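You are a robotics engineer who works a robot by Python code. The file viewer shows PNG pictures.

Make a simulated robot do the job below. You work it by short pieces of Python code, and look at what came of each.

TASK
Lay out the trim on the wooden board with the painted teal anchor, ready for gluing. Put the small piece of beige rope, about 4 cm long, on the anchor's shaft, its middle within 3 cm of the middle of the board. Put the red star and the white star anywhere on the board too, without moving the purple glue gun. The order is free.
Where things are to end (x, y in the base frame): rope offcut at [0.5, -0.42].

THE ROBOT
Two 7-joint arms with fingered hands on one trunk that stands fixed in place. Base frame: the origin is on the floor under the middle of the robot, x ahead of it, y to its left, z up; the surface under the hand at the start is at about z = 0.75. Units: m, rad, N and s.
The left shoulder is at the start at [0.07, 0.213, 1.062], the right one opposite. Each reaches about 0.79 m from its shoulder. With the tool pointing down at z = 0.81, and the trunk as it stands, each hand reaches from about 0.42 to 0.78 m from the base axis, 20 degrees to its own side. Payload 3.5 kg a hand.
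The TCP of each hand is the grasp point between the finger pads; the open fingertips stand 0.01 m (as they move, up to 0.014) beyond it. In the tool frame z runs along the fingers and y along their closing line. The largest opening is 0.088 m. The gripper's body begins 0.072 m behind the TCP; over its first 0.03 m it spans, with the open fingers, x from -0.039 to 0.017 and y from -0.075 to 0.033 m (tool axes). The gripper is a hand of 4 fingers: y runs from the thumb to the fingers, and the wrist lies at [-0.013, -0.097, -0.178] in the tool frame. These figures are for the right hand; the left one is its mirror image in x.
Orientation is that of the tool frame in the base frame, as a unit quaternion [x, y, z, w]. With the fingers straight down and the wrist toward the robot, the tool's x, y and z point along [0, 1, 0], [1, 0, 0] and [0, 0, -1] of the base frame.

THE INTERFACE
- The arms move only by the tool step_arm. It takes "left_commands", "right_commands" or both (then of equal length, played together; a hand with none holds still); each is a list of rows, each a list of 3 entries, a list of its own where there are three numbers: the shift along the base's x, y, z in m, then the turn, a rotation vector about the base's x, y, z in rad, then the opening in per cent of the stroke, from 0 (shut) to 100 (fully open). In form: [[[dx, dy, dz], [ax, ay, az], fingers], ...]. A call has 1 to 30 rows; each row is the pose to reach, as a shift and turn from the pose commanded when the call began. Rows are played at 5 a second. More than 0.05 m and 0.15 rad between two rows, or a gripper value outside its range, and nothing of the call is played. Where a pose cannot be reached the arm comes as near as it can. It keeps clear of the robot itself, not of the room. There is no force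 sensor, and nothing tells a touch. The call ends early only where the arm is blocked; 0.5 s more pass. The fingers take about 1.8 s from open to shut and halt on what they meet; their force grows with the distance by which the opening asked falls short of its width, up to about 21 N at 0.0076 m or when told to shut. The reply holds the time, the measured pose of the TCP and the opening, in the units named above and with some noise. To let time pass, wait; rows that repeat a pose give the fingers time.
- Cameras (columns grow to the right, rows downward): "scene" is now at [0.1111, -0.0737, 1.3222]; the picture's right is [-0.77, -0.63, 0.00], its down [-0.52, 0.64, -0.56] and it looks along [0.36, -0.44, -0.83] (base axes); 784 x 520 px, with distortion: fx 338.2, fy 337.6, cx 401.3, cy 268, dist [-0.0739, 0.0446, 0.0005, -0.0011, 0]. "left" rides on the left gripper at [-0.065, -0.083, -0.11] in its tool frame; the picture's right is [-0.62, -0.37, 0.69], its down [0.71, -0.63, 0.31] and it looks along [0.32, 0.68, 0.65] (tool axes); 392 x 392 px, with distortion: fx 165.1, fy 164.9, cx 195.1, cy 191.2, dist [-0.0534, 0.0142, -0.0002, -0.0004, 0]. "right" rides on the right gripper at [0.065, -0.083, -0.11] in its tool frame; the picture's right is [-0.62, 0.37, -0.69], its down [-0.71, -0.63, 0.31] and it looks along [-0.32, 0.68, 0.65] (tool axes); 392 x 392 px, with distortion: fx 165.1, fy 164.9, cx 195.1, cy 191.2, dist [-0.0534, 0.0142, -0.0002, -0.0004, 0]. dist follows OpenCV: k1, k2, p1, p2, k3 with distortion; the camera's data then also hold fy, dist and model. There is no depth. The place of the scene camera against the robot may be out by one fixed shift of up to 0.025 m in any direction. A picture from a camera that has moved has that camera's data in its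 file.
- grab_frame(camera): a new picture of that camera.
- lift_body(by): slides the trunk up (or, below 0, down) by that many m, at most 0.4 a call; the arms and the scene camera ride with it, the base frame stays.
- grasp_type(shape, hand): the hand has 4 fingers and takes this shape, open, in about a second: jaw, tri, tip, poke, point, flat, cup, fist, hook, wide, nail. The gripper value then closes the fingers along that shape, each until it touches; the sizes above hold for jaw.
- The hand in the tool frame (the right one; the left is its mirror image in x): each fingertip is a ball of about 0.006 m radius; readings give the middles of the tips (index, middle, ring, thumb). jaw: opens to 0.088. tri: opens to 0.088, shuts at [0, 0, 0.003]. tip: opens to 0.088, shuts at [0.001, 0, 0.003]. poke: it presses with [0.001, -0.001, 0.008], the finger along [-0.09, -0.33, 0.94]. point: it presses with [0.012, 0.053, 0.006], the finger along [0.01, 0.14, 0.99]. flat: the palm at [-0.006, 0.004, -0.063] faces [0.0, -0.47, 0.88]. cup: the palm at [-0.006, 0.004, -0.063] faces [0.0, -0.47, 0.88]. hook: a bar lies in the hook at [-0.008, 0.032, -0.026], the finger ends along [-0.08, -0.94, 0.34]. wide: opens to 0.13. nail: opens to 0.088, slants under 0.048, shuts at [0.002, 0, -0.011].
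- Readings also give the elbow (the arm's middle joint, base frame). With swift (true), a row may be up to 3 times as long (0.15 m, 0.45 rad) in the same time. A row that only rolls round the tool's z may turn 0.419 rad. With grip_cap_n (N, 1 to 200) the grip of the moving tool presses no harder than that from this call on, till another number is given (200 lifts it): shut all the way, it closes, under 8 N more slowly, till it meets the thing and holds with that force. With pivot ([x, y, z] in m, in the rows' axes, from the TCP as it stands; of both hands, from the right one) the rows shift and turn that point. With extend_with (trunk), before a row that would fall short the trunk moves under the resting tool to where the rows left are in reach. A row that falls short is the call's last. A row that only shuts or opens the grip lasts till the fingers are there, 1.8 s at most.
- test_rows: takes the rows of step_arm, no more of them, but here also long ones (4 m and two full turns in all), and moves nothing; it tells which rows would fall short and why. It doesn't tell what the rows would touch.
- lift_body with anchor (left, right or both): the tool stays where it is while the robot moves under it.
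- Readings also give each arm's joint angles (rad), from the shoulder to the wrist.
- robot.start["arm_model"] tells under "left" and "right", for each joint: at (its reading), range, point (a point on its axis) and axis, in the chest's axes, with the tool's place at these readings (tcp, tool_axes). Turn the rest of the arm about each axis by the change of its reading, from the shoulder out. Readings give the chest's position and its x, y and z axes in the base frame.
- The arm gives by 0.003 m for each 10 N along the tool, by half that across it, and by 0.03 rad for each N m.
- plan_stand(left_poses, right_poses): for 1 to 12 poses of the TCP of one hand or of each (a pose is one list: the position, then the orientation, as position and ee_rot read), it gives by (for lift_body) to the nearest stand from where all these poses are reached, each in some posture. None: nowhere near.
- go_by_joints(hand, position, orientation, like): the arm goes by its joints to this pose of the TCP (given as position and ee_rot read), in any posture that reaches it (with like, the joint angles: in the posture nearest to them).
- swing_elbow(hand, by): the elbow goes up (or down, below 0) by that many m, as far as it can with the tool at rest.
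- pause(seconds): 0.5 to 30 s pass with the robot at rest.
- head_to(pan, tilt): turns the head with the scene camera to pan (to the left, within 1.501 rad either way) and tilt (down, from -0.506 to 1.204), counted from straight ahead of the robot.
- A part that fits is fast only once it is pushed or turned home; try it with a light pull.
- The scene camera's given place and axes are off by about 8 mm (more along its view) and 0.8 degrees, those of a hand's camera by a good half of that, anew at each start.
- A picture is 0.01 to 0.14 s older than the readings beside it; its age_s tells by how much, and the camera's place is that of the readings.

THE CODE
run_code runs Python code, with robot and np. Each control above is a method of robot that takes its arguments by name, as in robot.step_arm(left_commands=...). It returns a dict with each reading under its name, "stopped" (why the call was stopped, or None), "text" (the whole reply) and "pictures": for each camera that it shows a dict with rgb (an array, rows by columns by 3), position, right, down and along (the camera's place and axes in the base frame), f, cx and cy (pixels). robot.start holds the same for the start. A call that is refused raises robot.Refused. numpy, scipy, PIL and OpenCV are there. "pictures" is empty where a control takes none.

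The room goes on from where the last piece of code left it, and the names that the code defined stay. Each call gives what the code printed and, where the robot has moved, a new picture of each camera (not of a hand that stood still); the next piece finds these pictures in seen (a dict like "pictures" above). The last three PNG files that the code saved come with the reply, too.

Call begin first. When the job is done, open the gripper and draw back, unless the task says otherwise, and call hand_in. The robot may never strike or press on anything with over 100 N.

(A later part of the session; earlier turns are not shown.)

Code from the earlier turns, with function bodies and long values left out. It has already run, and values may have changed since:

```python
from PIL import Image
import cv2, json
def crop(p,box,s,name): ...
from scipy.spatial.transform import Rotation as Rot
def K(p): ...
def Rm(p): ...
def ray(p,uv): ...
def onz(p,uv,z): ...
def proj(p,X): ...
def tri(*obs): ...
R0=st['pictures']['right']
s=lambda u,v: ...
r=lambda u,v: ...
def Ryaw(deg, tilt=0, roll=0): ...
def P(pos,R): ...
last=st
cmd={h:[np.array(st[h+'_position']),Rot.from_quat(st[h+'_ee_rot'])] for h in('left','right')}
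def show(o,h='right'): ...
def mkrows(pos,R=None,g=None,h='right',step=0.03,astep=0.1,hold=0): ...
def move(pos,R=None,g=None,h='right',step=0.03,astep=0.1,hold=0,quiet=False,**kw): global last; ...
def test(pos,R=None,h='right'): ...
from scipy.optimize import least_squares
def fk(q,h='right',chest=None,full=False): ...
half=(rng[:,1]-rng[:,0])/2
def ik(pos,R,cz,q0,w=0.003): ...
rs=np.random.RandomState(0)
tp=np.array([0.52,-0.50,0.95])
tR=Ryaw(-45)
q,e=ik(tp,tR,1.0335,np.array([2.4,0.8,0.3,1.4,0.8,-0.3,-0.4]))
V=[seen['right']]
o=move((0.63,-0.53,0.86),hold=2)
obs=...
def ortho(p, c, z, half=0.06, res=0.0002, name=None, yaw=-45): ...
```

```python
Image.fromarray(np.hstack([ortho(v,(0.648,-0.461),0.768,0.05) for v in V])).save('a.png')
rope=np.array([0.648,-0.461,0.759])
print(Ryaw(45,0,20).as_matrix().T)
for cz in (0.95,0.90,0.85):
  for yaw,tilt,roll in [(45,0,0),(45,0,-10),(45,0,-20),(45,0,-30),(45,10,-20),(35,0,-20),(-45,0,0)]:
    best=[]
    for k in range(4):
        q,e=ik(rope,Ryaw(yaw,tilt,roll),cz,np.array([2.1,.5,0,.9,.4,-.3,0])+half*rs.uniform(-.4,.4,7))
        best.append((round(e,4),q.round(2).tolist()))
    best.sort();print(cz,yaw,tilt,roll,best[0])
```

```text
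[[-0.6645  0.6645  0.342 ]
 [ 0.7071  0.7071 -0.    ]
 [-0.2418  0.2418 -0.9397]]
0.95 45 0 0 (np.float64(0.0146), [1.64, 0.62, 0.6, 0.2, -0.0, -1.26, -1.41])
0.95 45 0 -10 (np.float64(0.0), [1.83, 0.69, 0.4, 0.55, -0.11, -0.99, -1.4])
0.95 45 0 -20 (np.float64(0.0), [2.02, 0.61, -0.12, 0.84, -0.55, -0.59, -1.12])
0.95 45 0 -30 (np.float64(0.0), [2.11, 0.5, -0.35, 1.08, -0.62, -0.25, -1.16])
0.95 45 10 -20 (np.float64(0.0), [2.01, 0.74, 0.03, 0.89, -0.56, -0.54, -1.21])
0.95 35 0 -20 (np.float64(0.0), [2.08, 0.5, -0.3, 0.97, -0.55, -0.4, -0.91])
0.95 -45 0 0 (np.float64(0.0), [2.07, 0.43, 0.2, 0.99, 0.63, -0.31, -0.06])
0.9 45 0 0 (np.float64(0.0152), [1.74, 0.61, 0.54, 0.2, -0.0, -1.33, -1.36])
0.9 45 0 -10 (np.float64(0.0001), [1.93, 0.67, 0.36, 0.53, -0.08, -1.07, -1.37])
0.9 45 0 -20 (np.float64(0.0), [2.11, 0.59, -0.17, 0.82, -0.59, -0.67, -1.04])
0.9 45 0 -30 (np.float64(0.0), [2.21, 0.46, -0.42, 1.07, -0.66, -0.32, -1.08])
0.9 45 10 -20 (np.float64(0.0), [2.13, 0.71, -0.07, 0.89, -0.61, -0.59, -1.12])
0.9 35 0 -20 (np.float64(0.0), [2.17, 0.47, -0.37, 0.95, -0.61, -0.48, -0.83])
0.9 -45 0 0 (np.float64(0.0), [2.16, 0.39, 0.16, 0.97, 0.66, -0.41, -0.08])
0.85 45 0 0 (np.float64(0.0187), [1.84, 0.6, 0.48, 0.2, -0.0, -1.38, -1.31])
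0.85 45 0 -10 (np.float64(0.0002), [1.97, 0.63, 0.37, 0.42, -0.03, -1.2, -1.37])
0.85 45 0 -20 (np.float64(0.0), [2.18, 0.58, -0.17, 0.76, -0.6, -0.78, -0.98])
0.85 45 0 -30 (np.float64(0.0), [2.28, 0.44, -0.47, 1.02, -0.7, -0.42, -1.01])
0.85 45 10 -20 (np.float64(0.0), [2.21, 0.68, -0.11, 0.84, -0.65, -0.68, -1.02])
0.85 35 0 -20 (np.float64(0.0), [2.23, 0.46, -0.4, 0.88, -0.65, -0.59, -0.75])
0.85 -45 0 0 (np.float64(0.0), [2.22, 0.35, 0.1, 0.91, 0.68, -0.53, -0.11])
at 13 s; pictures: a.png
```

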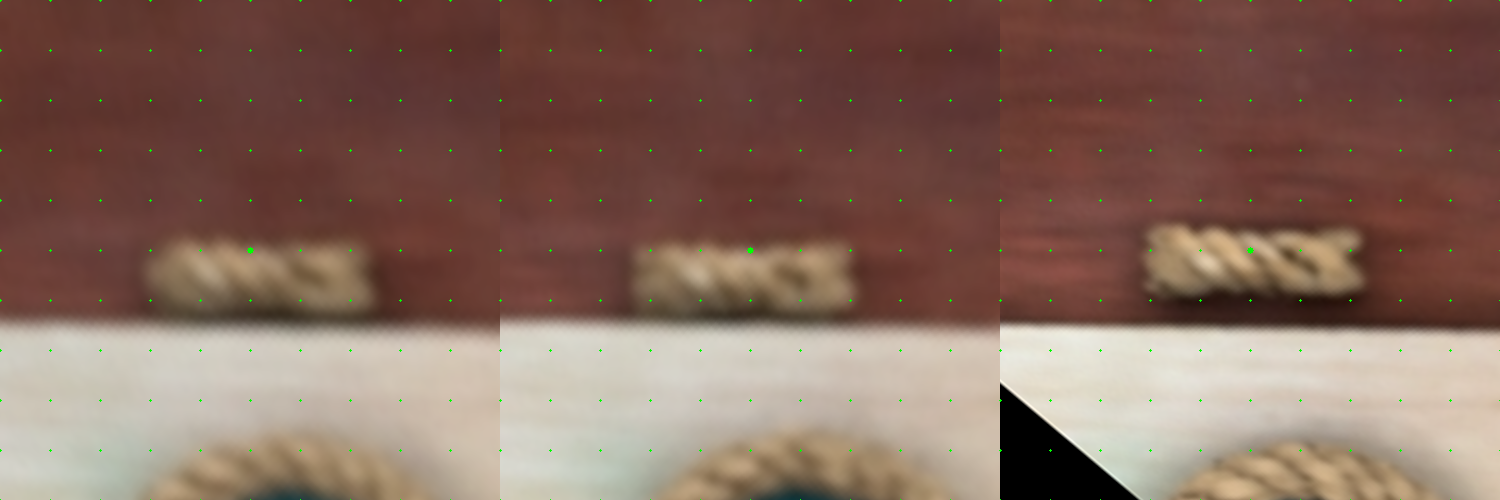

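```python
def snap():
    o=robot.grab_frame(camera='right'); p=dict(o['pictures']['right'])
    src=o if 'right_position' in o else last
    p['tcp']=np.array(src['right_position']);p['quat']=np.array(src['right_ee_rot']);p['tips']=np.array(src['right_fingertips']);p['w']=src['right_gripper_width']
    V.append(p); return p
o=move((0.62,-0.48,0.86),Ryaw(0,0,-10),hold=2); snap()
o=robot.grasp_type(shape='tip',hand='right'); last=o; print(o['text'])
test((0.635,-0.45,0.84),Ryaw(44,0,-15))
```

```text
t 14.8 stop None pos [0.621, -0.4805, 0.8587] err [ 0.001  -0.0005 -0.0013] rerr [0.0004 0.0018 0.0041] w 0.0878 q [2.25, 0.215, -0.812, 1.086, -0.726, -0.367, -0.01] elb [0.3052, -0.2968, 1.1139] chest [0.0033, -0.0026, 0.9501]
time: 15.7
left_position: [0.5798, -0.0462, 0.9425]
left_ee_rot: [0.707, 0.707, 0.001, -0.002]
left_gripper_width: 0.0875
left_shape: jaw
left_fingertips: [[-0.0054, 0.0492, 0.0016], [0.0089, 0.0496, 0.0028], [0.023, 0.0498, 0.0002], [0.0004, -0.0497, 0.0014]]
left_joint angles: [2.45, -0.215, 0.88, 1.112, 0.972, -0.517, -0.166]
left_elbow: [0.2646, 0.1279, 1.1591]
right_position: [0.621, -0.4806, 0.8586]
right_ee_rot: [0.704, 0.705, -0.063, 0.062]
right_gripper_width: 0.088
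right_shape: tip
right_fingertips: [[0.0012, 0.0492, 0.0013], [-0.0072, -0.0029, -0.0384], [-0.0208, -0.0063, -0.0406], [0.001, -0.0501, 0.0017]]
right_joint angles: [2.25, 0.215, -0.81, 1.086, -0.726, -0.368, -0.009]
right_elbow: [0.3052, -0.2968, 1.1139]
trunk travel left (down, up): [-0.514, 0.326]
chest position: [0.0032, -0.0026, 0.9501]
chest axes: [[1.0, 0.0, -0.0036], [0.0, 1.0, 0.0017], [0.0036, -0.0017, 1.0]]
head pan, tilt: [-0.885, 0.97]
every row is in reach
right fingertips at the last pose, as now bent (base frame): [[0.67, -0.416, 0.838], [0.631, -0.45, 0.879], [0.637, -0.462, 0.886], [0.599, -0.485, 0.839]]
at 16 s; pictures: scene, right
```

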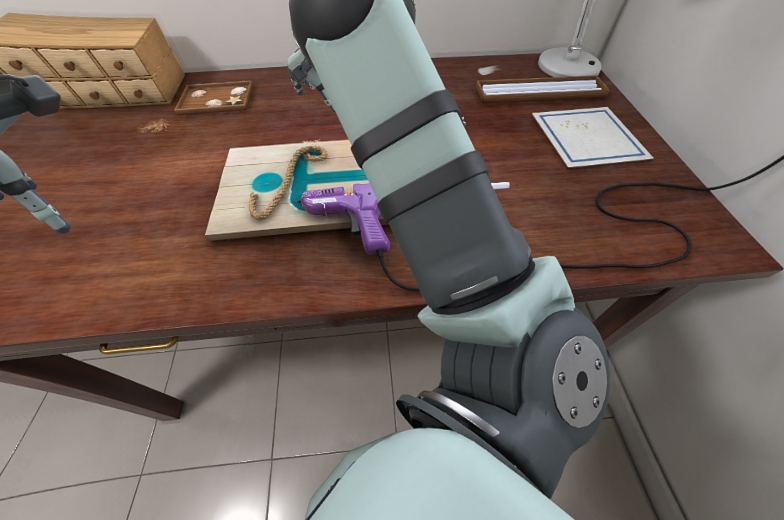

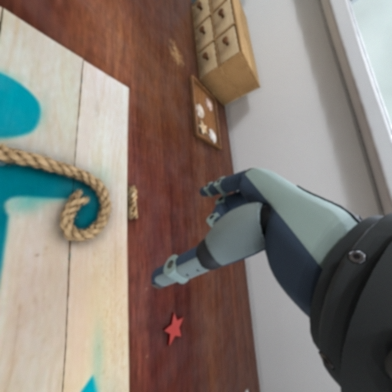

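```python
o=move((0.635,-0.45,0.84),Ryaw(44,0,-15),hold=2); snap()
o=move((0.640,-0.455,0.805),Ryaw(44,0,-15),g=70,step=0.015,hold=4); snap(); print(o['right_fingertips'])
for i in range(3): crop(V[3+i],(0,0,392,392),3,f'v{i}.png')
```

```text
t 18.7 stop None pos [0.6351, -0.4489, 0.8399] err [ 0.0001  0.0011 -0.0001] rerr [ 0.0011  0.0021 -0.0009] w 0.088 q [2.004, 0.557, -0.482, 0.471, -1.143, -0.635, -0.407] elb [0.304, -0.3798, 1.0279] chest [0.0032, -0.0028, 0.9495]
t 20.1 stop None pos [0.6393, -0.4552, 0.8047] err [-0.0007 -0.0002 -0.0003] rerr [ 0.0047  0.0049 -0.0027] w 0.0612 q [1.922, 0.572, -0.442, 0.457, -1.1, -0.6, -0.461] elb [0.3064, -0.3829, 1.0066] chest [0.0033, -0.0029, 0.9495]
[[0.0, 0.0362, 0.0026], [-0.0071, -0.0025, -0.0408], [-0.0216, -0.006, -0.0475], [0.0002, -0.0361, 0.002]]
at 20 s; pictures: scene, right, v0.png, v1.png, v2.png
```

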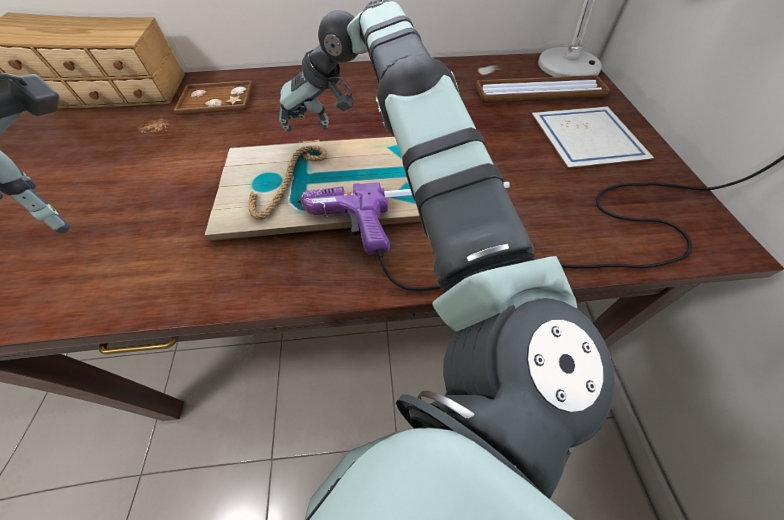

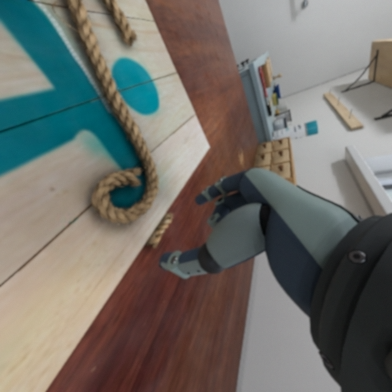

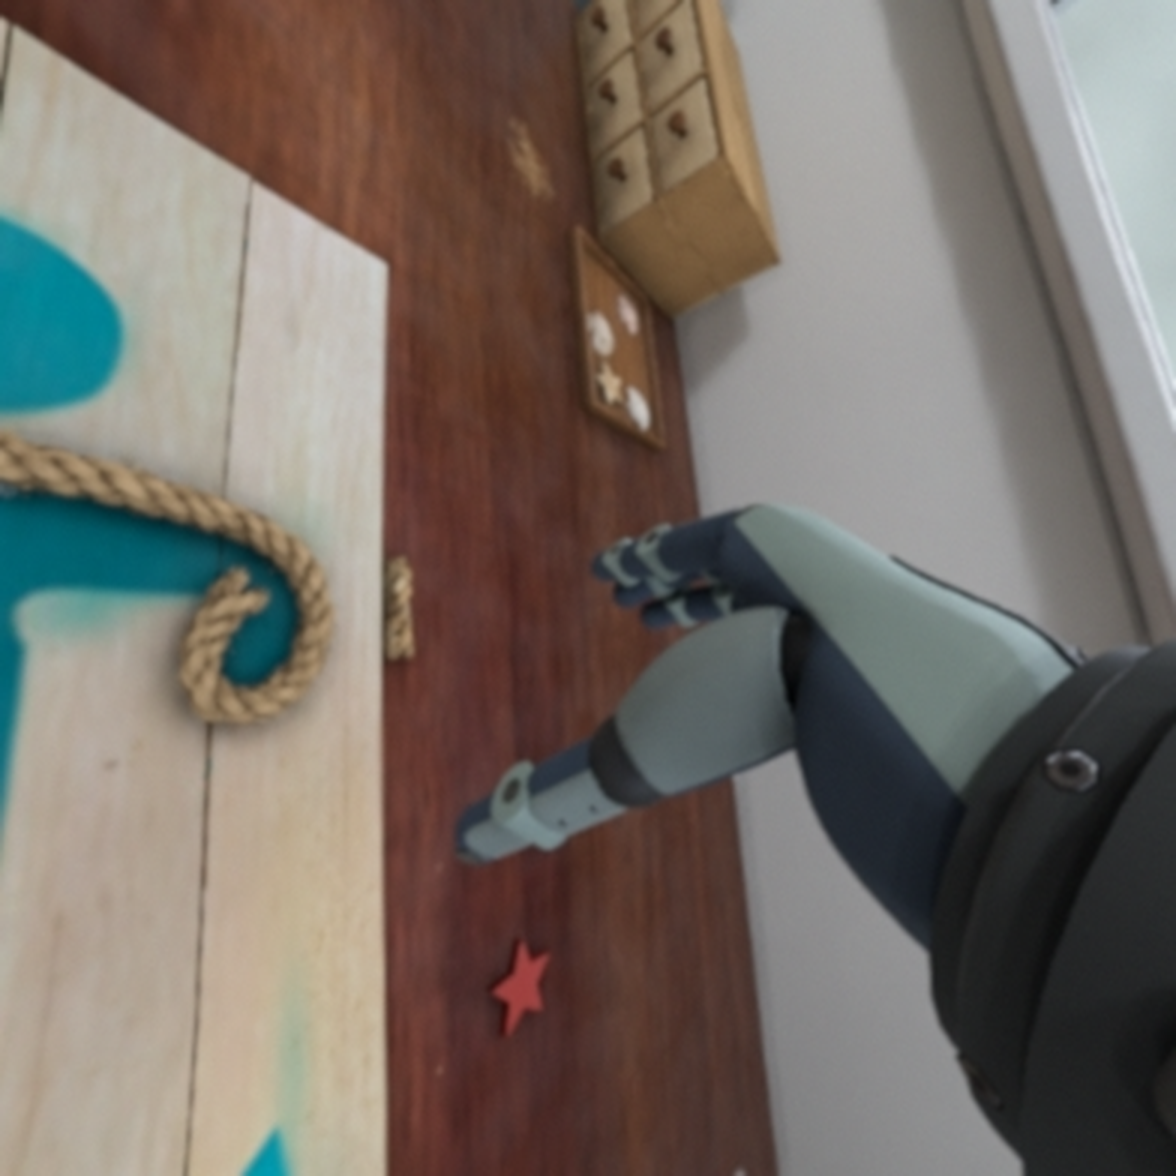

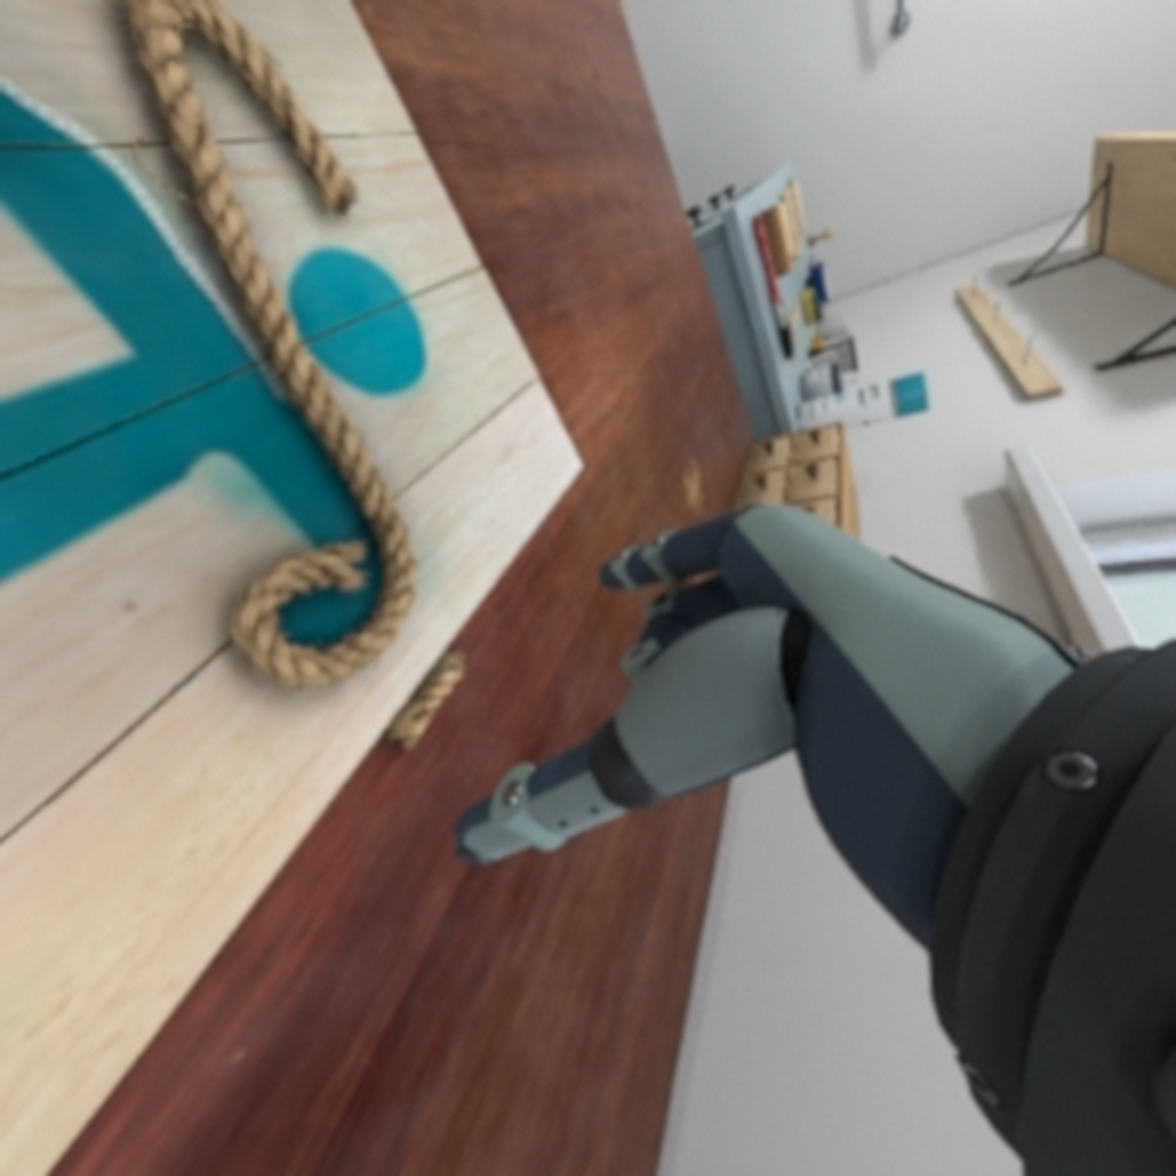

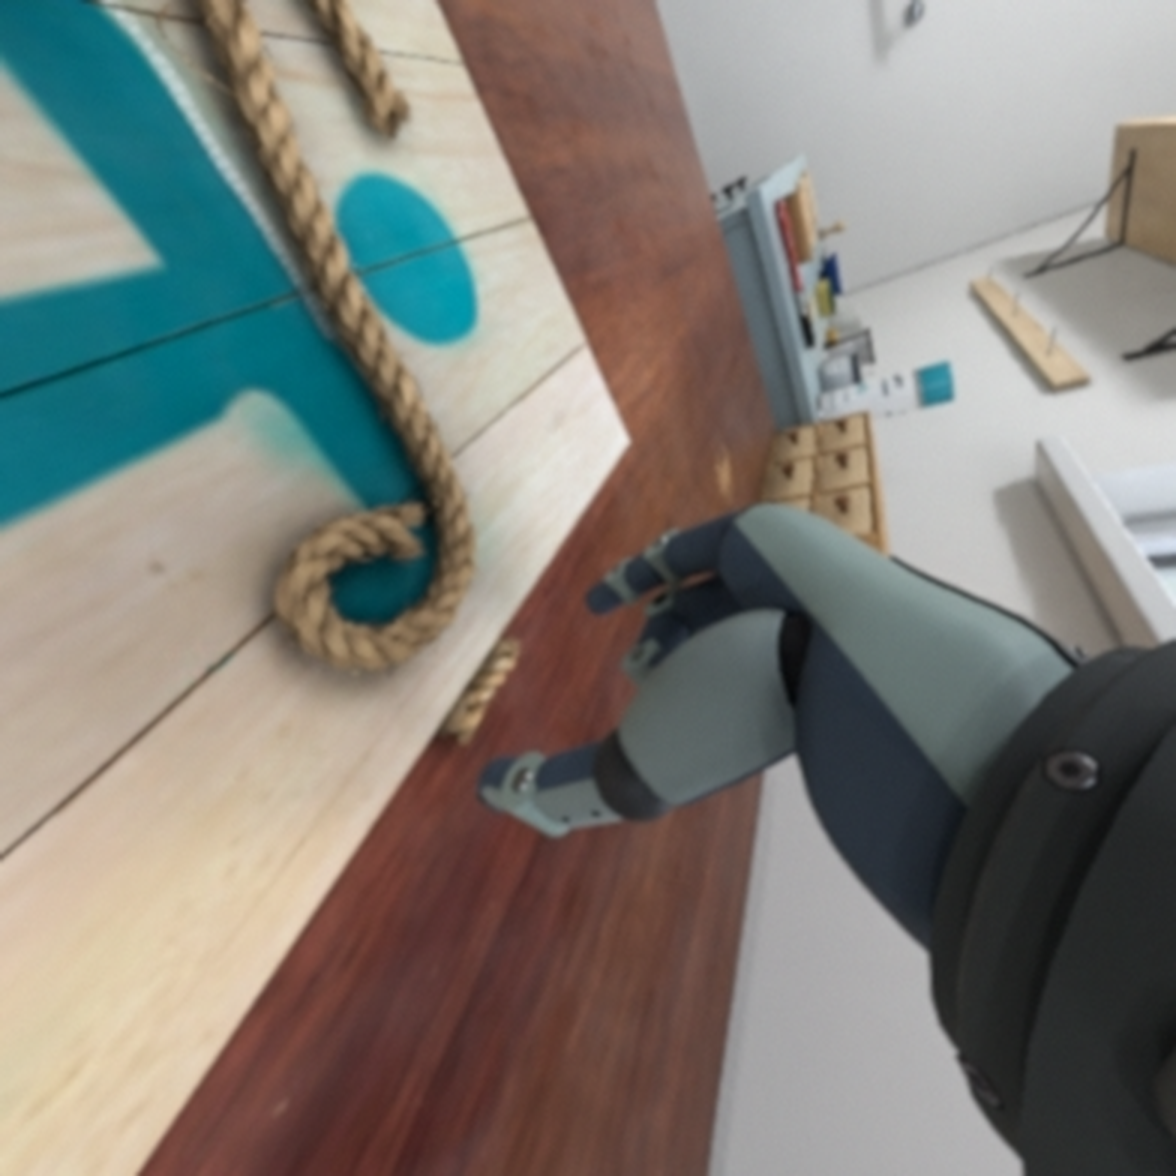

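```python
obs['fl']+=[(V[3],r(388,264)),(V[4],r(584,466)),(V[5],r(631,440))]
obs['spot']=[(V[1],r(345,873)),(V[2],r(64,1128)),(V[3],r(111,764)),(V[4],r(129,606)),(V[5],r(156,568))]
obs['pl1']=[(V[3],r(250,180)),(V[4],r(537,380)),(V[5],r(585,346))]
obs['inner']=[(R0,r(445,455)),(V[1],r(100,969)),(V[4],r(135,355)),(V[5],r(163,265))]
obs['arrowtip']+=[(V[3],r(277,1128))]
obs['traystar']+=[(V[3],r(610,386))]
obs['red']=[(V[0],r(523,652)),(V[3],r(520,988))]
obs['traycorner']=[(V[0],r(375,193)),(V[1],r(473,216)),(V[2],r(396,178)),(V[3],r(664,446))]
obs['tspot']=[(V[4],r(236,1055)),(V[5],r(280,1107)),(V[3],r(439,869))]
for k,v in obs.items(): print(k,tri(*v))
def corr(p,x):
    q=dict(p);R=Rm(p);R2=R@Rot.from_rotvec(x[3:6]).as_matrix()
    q['position']=np.array(p['position'])+R@x[:3];q['right'],q['down'],q['along']=R2.T;return q
keys=[k for k in obs if k not in('rope','tspot')]
def bund(keys,extra=[]):
    X0=np.array([tri(*obs[k])[0] for k in keys])
    def f(z):
        x=z[:6];X=z[6:].reshape(-1,3);res=[x[:3]/0.003*0.5,x[3:6]/0.007*0.5]
        for k,Xk in zip(keys,X):
            for p,uv in obs[k]: res.append(proj(corr(p,x),Xk)[0]-uv)
        for p,Xk,uv in extra: res.append(proj(corr(p,x),Xk)[0]-uv)
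        return np.concatenate(res)
    s_=least_squares(f,np.r_[np.zeros(6),X0.ravel()],loss='soft_l1',x_scale=0.01)
    print('x',s_.x[:6],'rms',np.sqrt(np.mean(s_.fun[6:]**2)),'before',np.sqrt(np.mean(f(np.r_[np.zeros(6),X0.ravel()])[6:]**2)))
    cov=np.linalg.inv(s_.jac.T@s_.jac)*0.25;print('sd',np.sqrt(np.diag(cov))[:6])
    for k,Xk in zip(keys,s_.x[6:].reshape(-1,3)): print(k,Xk)
    return s_.x[:6]
xc=bund(keys)
def tipsW(p): return p['tcp']+Rot.from_quat(p['quat']).apply(p['tips'])
def overlay(p,pts=None,s=6,box=(130,150,260,310),name=None):
    im=np.array(Image.fromarray(p['rgb']).crop(box).resize(((box[2]-box[0])*s,(box[3]-box[1])*s),Image.BICUBIC))
    for pp,col in((p,(255,0,0)),(corr(p,xc),(0,255,0))):
        for X in tipsW(p)[[0,3]]:
            uv=proj(pp,X)[0];rad=0.006/np.linalg.norm(X-pp['position'])*165*s
            cv2.circle(im,(int((uv[0]-box[0]+.5)*s),int((uv[1]-box[1]+.5)*s)),int(rad),col,1)
    if pts is not None:
        for uv in proj(corr(p,xc),pts): cv2.circle(im,(int((uv[0]-box[0]+.5)*s),int((uv[1]-box[1]+.5)*s)),3,(255,255,0),-1)
    if name: Image.fromarray(im).save(name)
    return im
Image.fromarray(np.hstack([overlay(V[4]),overlay(V[5])])).save('a.png')
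```

```text
rope (array([ 0.6481, -0.461 ,  0.7549]), [0.0005, 0.0006, 0.0005])
fr (array([ 0.3982, -0.6809,  0.7682]), [0.0005, 0.0006, 0.0004, 0.0004])
fl (array([ 0.7558, -0.3354,  0.7692]), [0.0029, 0.0004, 0.0004, 0.0014, 0.0016])
wstar (array([ 0.4444, -0.7373,  0.7505]), [0.0011, 0.001, 0.0004])
red (array([ 0.5591, -0.6443,  0.7505]), [0.0, 0.0])
arrowtip (array([ 0.493 , -0.5403,  0.7678]), [0.0002, 0.0007, 0.0007, 0.0006, 0.001])
traystar (array([ 0.9299, -0.4633,  0.7562]), [0.0012, 0.0007, 0.0011, 0.0007])
paper (array([ 0.3217, -0.8762,  0.7513]), [0.001, 0.0013, 0.0003, 0.0015])
barb (array([ 0.4423, -0.5297,  0.7684]), [0.001, 0.0009, 0.0008])
spot (array([ 0.5458, -0.4275,  0.7736]), [0.0021, 0.0005, 0.0012, 0.0018, 0.0013])
pl1 (array([ 0.7181, -0.2933,  0.7662]), [0.0022, 0.0014, 0.0011])
inner (array([ 0.5433, -0.3618,  0.7702]), [0.0012, 0.0025, 0.0022, 0.0012])
traycorner (array([ 0.9668, -0.5446,  0.7595]), [0.0012, 0.0011, 0.0013, 0.0019])
tspot (array([ 0.5765, -0.5504,  0.7632]), [0.0005, 0.0003, 0.0002])
x [-0.002  -0.0034 -0.0015 -0.0046  0.002  -0.0018] rms 0.46293845761217783 before 0.961052690253959
sd [0.002  0.0007 0.0018 0.0025 0.0023 0.0032]
fr [ 0.3982 -0.6801  0.7683]
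fl [ 0.757  -0.3332  0.7686]
wstar [ 0.4444 -0.7373  0.7506]
red [ 0.5589 -0.6424  0.7504]
arrowtip [ 0.4933 -0.5388  0.7665]
traystar [ 0.9319 -0.4617  0.7551]
paper [ 0.3206 -0.8769  0.7519]
barb [ 0.4429 -0.5283  0.7674]
spot [ 0.5455 -0.4252  0.7682]
pl1 [ 0.7209 -0.2876  0.7621]
inner [ 0.5427 -0.3588  0.7688]
traycorner [ 0.9687 -0.5437  0.7582]
at 20 s; pictures: a.png
```

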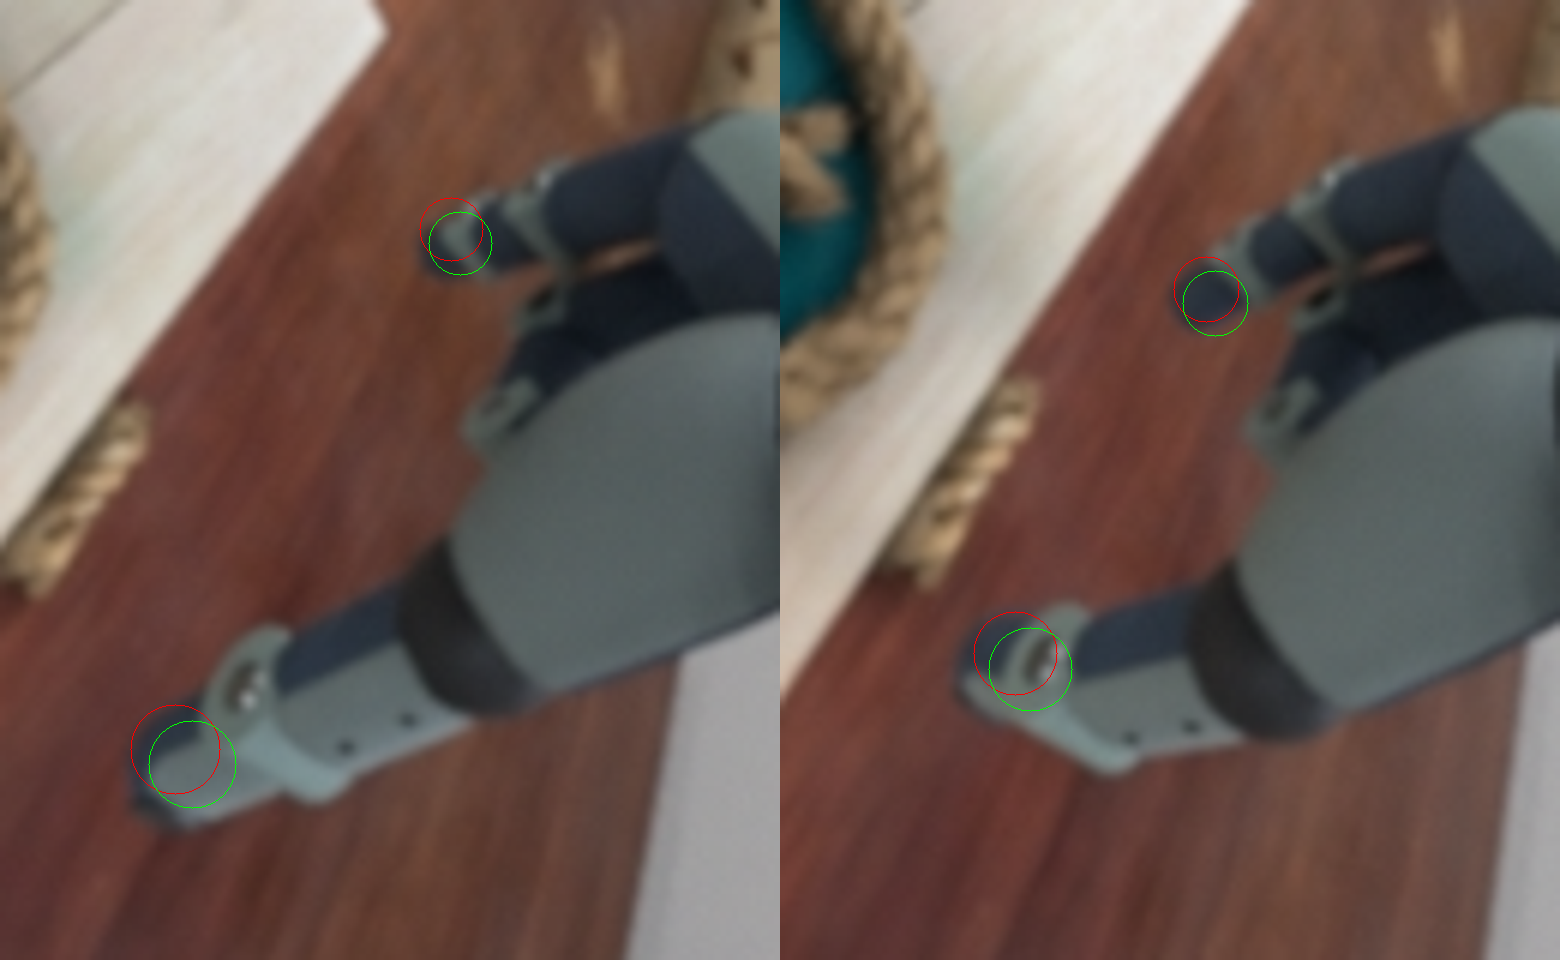

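```python
C=lambda p:corr(p,xc)
print(tri(*[(C(p),uv) for p,uv in obs['rope']+[(V[3],r(400,610))]]))
c0=(0.648,-0.459)
ims=[ortho(C(v),c0,0.7565,0.04,yaw=-46) for v in V[:6]]
Image.fromarray(np.vstack([np.hstack(ims[:3]),np.hstack(ims[3:])])).save('a.png')
ims=[ortho(C(v),c0,0.768,0.04,yaw=-46) for v in V[:6]]
Image.fromarray(np.vstack([np.hstack(ims[:3]),np.hstack(ims[3:])])).save('b.png')
```

```text
(array([ 0.6504, -0.4599,  0.753 ]), [0.0001, 0.0008, 0.0012, 0.0013])
at 20 s; pictures: a.png, b.png
```

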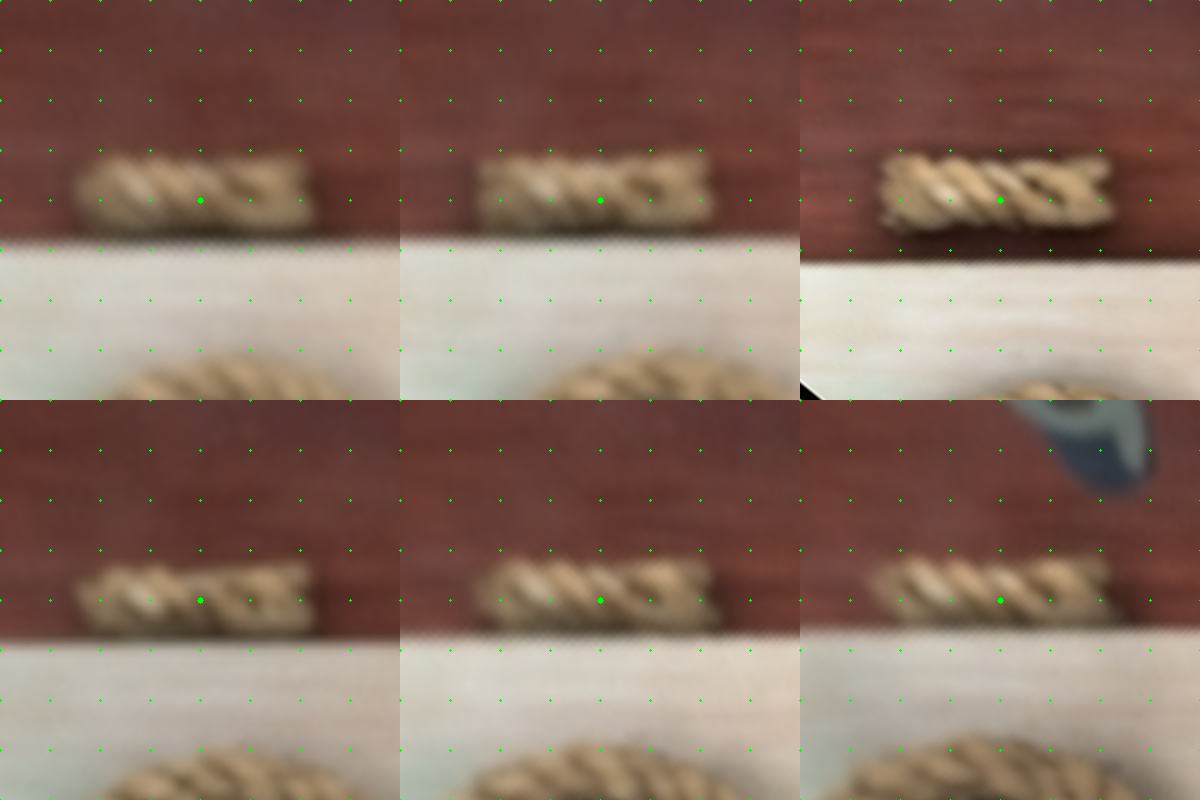

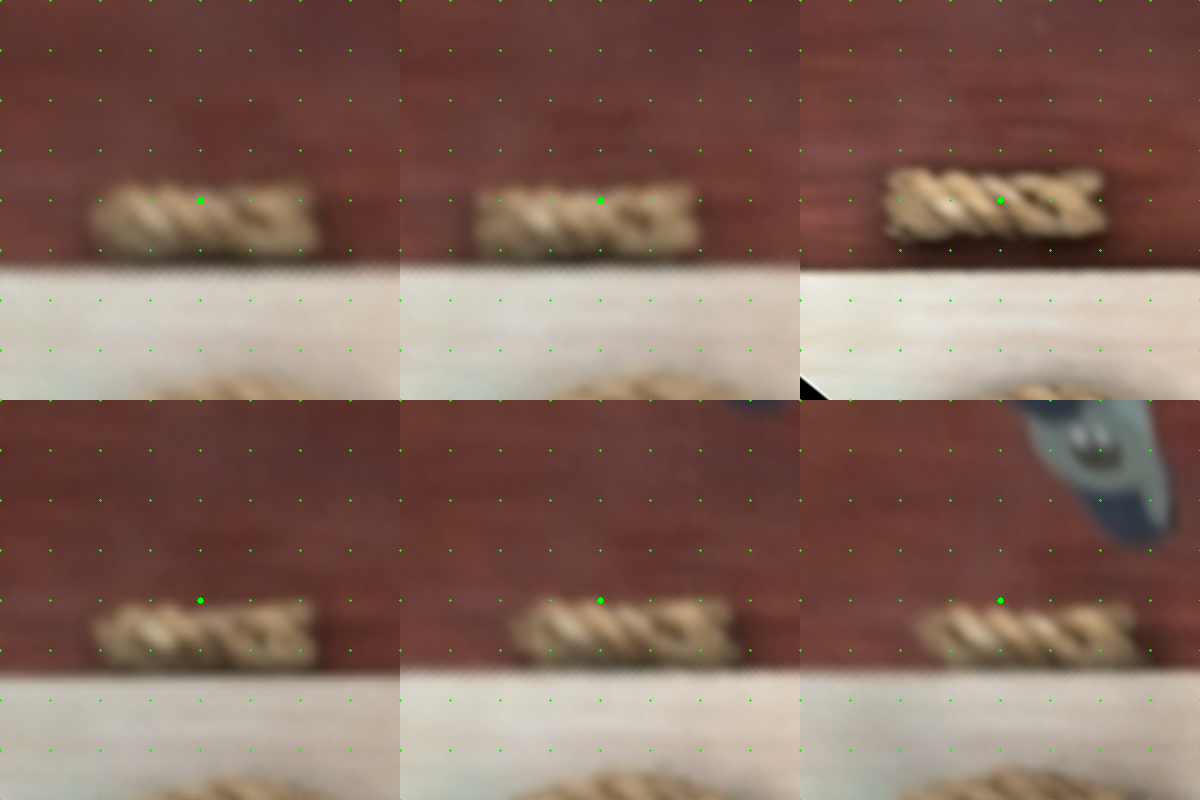

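```python
Rr=Ryaw(44,0,-15)
tipmid=np.array([0.6497,-0.4598,0.758])
gp=tipmid-Rr.apply([0,0,0.0023]);print(gp)
o=move(gp+[0,0,0.035],Rr,g=72,step=0.01,hold=1)
o=move(gp+[0,0,0.014],Rr,step=0.007,hold=3); p=snap(); print(tipsW(p))
ax=np.array([0.719,0.695,0])
overlay(p,pts=[np.array([0.6495,-0.4596,0.756])+ax*t for t in(-0.0225,0,0.0225)],name='a.png');
```

```text
[ 0.6493 -0.4594  0.7602]
t 20.9 stop None pos [0.6495, -0.4597, 0.7926] err [ 0.0002 -0.0003 -0.0026] rerr [ 0.0057  0.0023 -0.0024] w 0.0627 q [1.848, 0.618, -0.194, 0.384, -0.955, -0.77, -0.59] elb [0.3068, -0.3871, 0.9864] chest [0.0035, -0.0017, 0.9506]
t 22.1 stop None pos [0.648, -0.4587, 0.7739] err [-0.0013  0.0007 -0.0003] rerr [ 0.0047  0.0049 -0.0027] w 0.0627 q [1.812, 0.614, -0.216, 0.391, -0.958, -0.714, -0.597] elb [0.3084, -0.3886, 0.9773] chest [0.0034, -0.0016, 0.9506]
[[ 0.6749 -0.4336  0.7708]
 [ 0.6438 -0.458   0.8152]
 [ 0.6499 -0.4693  0.8253]
 [ 0.6205 -0.4858  0.7723]]
at 22 s; pictures: scene, right, a.png
```

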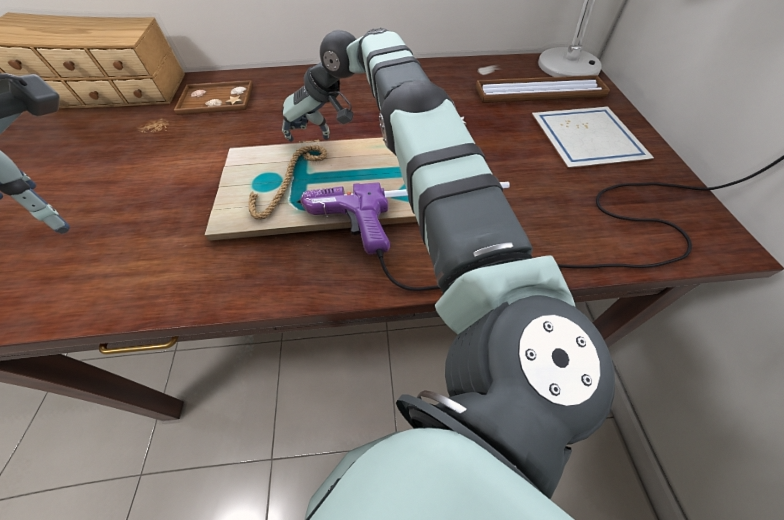

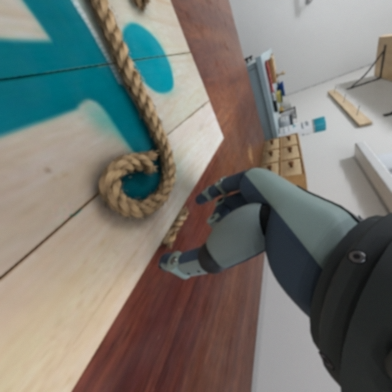

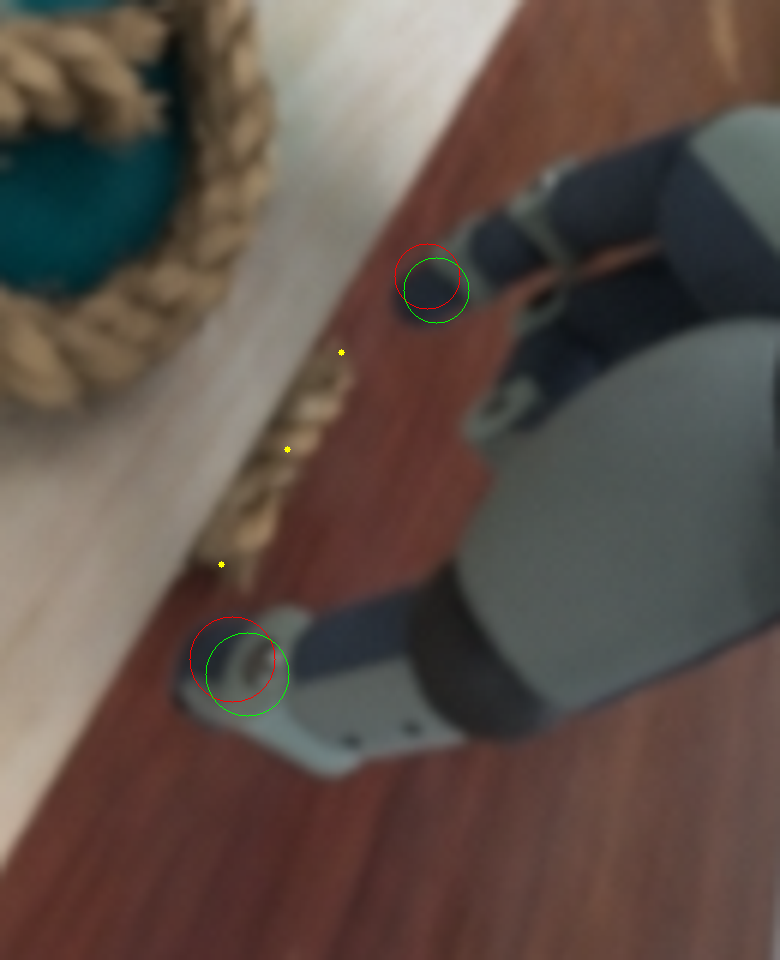

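```python
gp2=gp+[0.0012,-0.0003,0.0003]
o=move(gp2,Rr,step=0.003,hold=3); p=snap(); print(tipsW(p))
overlay(p,pts=[np.array([0.6495,-0.4596,0.756])+ax*t for t in(-0.0225,0,0.0225)],name='a.png');
```

```text
t 23.8 stop None pos [0.6503, -0.4599, 0.7604] err [-0.0002 -0.0002 -0.0001] rerr [ 0.0047  0.0049 -0.0027] w 0.0627 q [1.78, 0.614, -0.202, 0.391, -0.939, -0.696, -0.62] elb [0.3078, -0.3872, 0.9737] chest [0.0034, -0.0017, 0.9506]
[[ 0.6772 -0.4348  0.7573]
 [ 0.6461 -0.4592  0.8017]
 [ 0.6522 -0.4705  0.8118]
 [ 0.6228 -0.487   0.7588]]
at 24 s; pictures: scene, right, a.png
```

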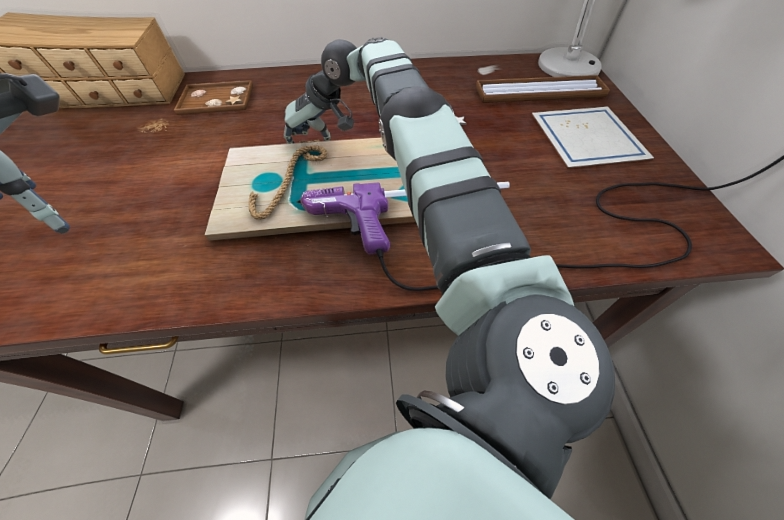

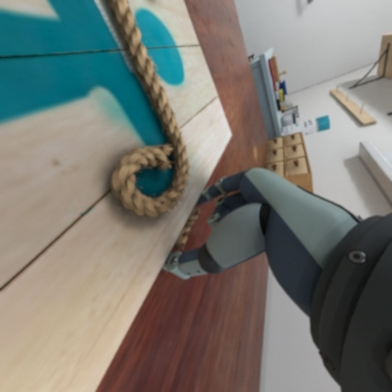

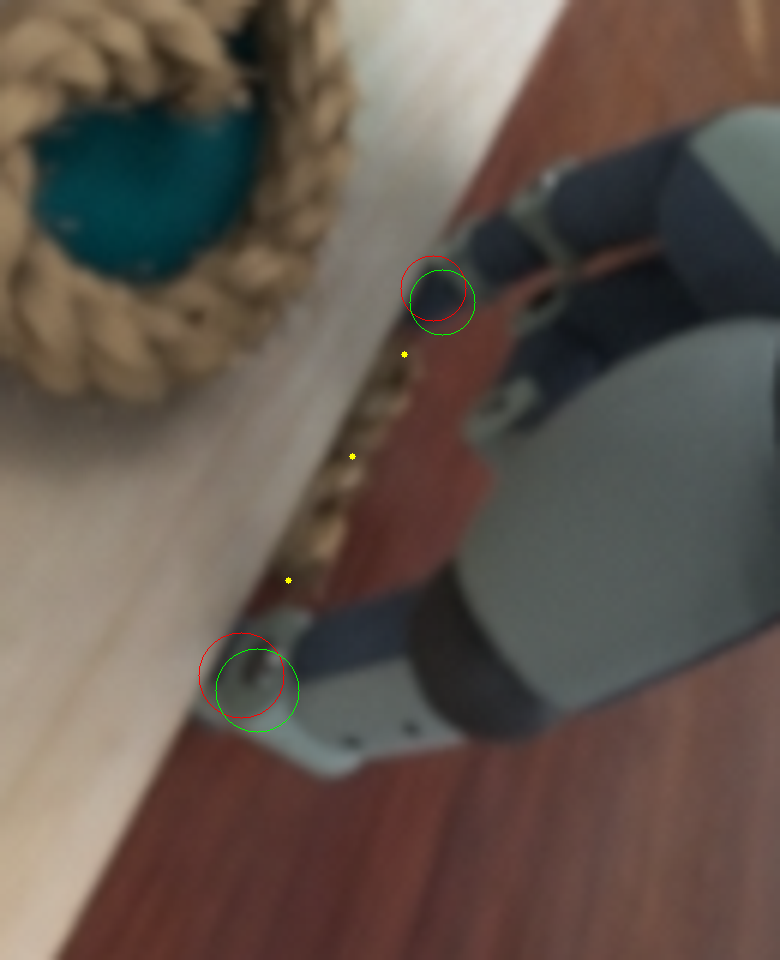

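```python
o=move(gp2,Rr,g=35,hold=3,grip_cap_n=4); p=snap(); print(o['right_fingertips'])
overlay(p,name='a.png');
```

```text
t 25.4 stop None pos [0.6502, -0.4599, 0.7608] err [-0.0003 -0.0002  0.0003] rerr [ 0.0047  0.0006 -0.0005] w 0.0378 q [1.78, 0.614, -0.202, 0.391, -0.941, -0.696, -0.62] elb [0.3078, -0.3872, 0.9737] chest [0.0033, -0.0016, 0.9506]
[[0.0002, 0.0236, 0.0028], [-0.007, -0.0025, -0.0452], [-0.0199, -0.0053, -0.0512], [0.0, -0.0275, 0.002]]
at 25 s; pictures: scene, right, a.png
```

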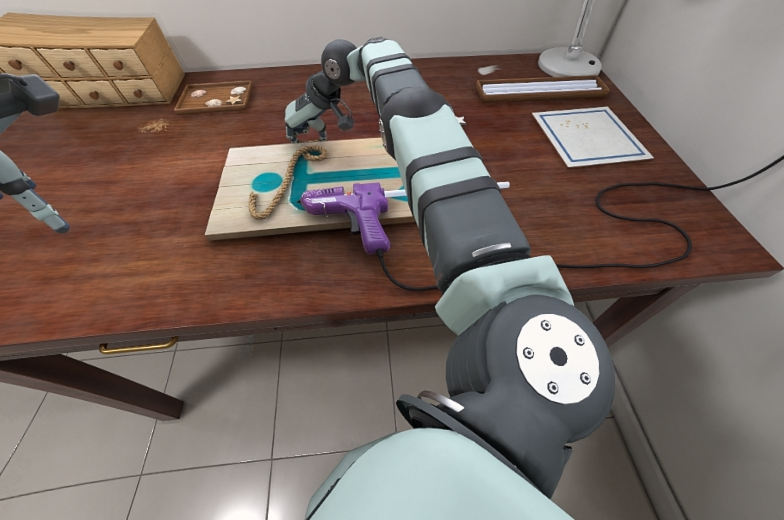

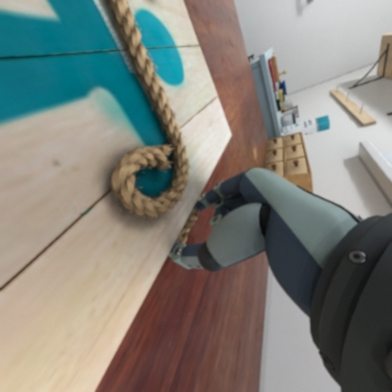

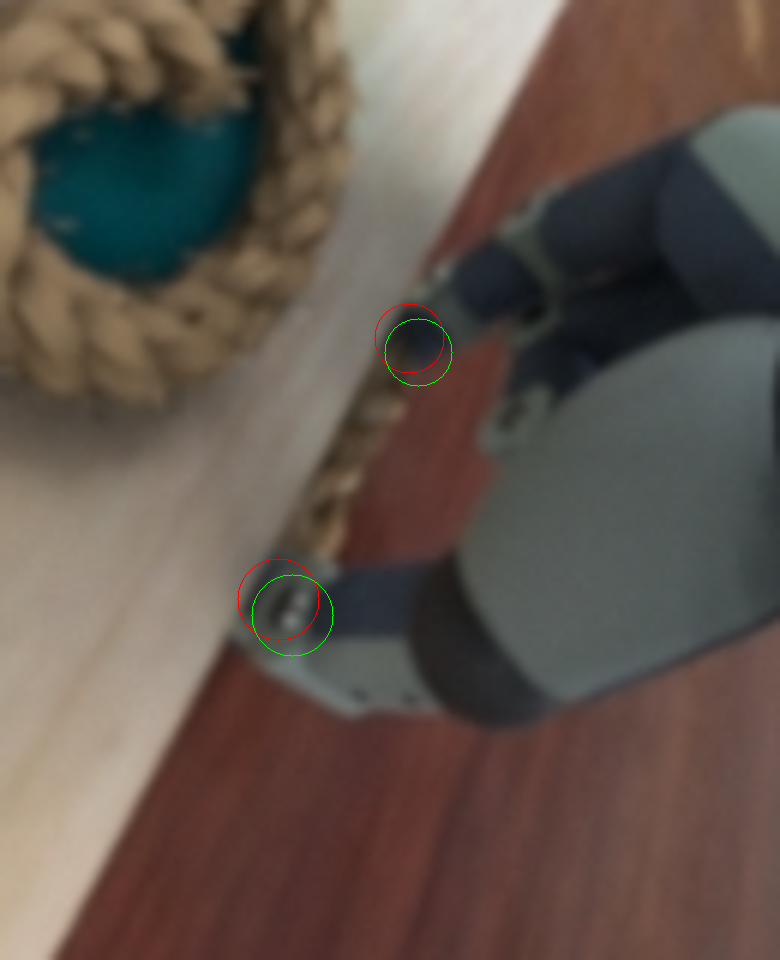

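```python
o=move(gp2+[0,0,0.008],Rr,step=0.003,hold=1)
o=move(gp2+[0,0,0.035],Rr,step=0.006,hold=2); p=snap(); print(o['right_fingertips'])
overlay(p,name='a.png');
```

```text
t 26.3 stop None pos [0.6519, -0.4597, 0.7685] err [ 0.0014 -0.     -0.    ] rerr [ 0.0047  0.0006 -0.0005] w 0.0376 q [1.792, 0.621, -0.166, 0.382, -0.92, -0.738, -0.637] elb [0.3073, -0.3882, 0.973] chest [0.0034, -0.0016, 0.9506]
t 27.8 stop None pos [0.6493, -0.459, 0.7961] err [-0.0012  0.0007  0.0006] rerr [ 0.0047  0.0006 -0.0005] w 0.0375 q [1.854, 0.62, -0.185, 0.393, -0.939, -0.777, -0.607] elb [0.3077, -0.3888, 0.989] chest [0.0034, -0.0017, 0.9506]
[[0.0002, 0.0236, 0.0028], [-0.0065, -0.0029, -0.0458], [-0.0209, -0.0051, -0.0523], [0.0001, -0.0274, 0.0025]]
at 28 s; pictures: scene, right, a.png
```

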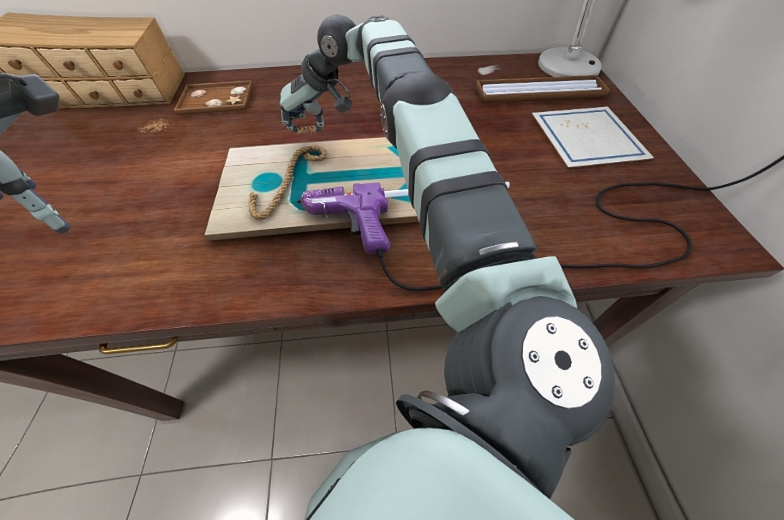

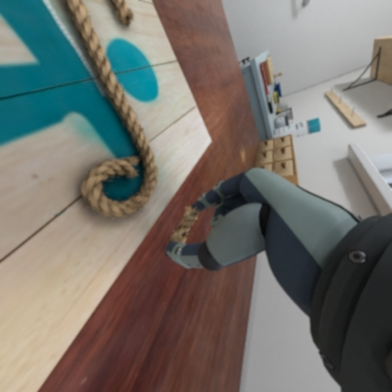

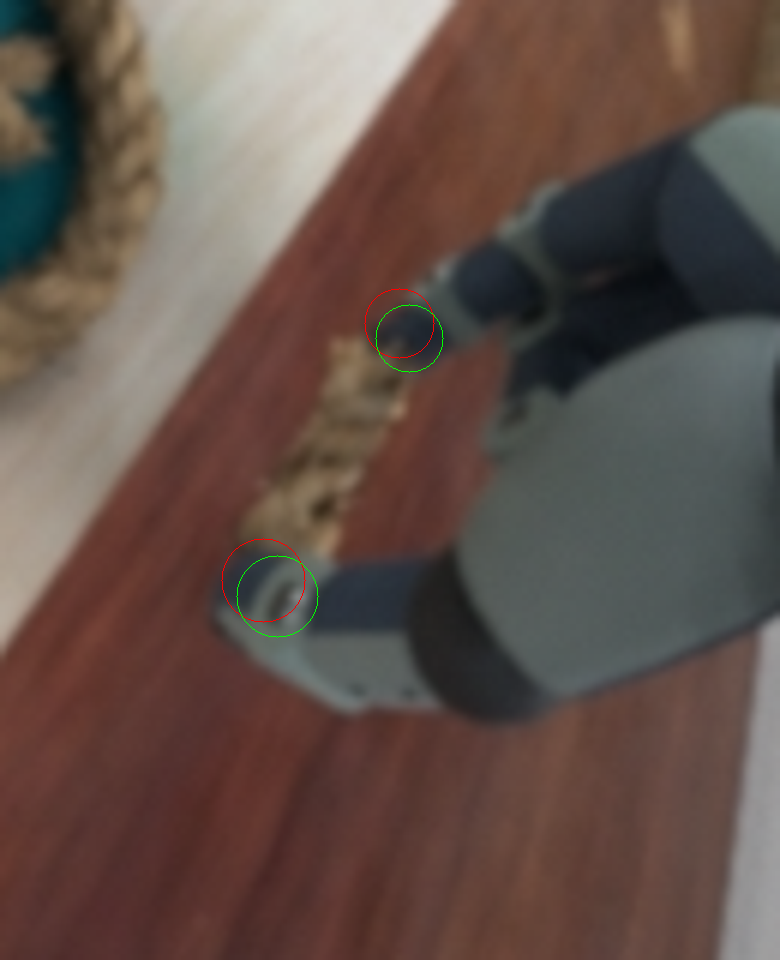

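```python
cor=np.array([onz(C(R0),r(*uv),0.768) for uv in[(293,217),(541,342),(633,868),(317,1048)]]);print(cor,cor.mean(0))
Image.fromarray(np.hstack([ortho(C(v),(0.5,-0.42),0.768,0.12,res=0.0004,yaw=-46) for v in (R0,V[0],V[1])])).save('a.png')
test((0.5,-0.424,0.83),Ryaw(44,0,-5))
```

```text
[[ 0.5877 -0.1675  0.768 ]
 [ 0.7514 -0.3332  0.768 ]
 [ 0.398  -0.6795  0.768 ]
 [ 0.2354 -0.5184  0.768 ]] [ 0.4931 -0.4246  0.768 ]
every row is in reach
right fingertips at the last pose, as now bent (base frame): [[0.517, -0.408, 0.827], [0.5, -0.428, 0.876], [0.508, -0.439, 0.884], [0.481, -0.443, 0.827]]
at 28 s; pictures: scene, a.png
```

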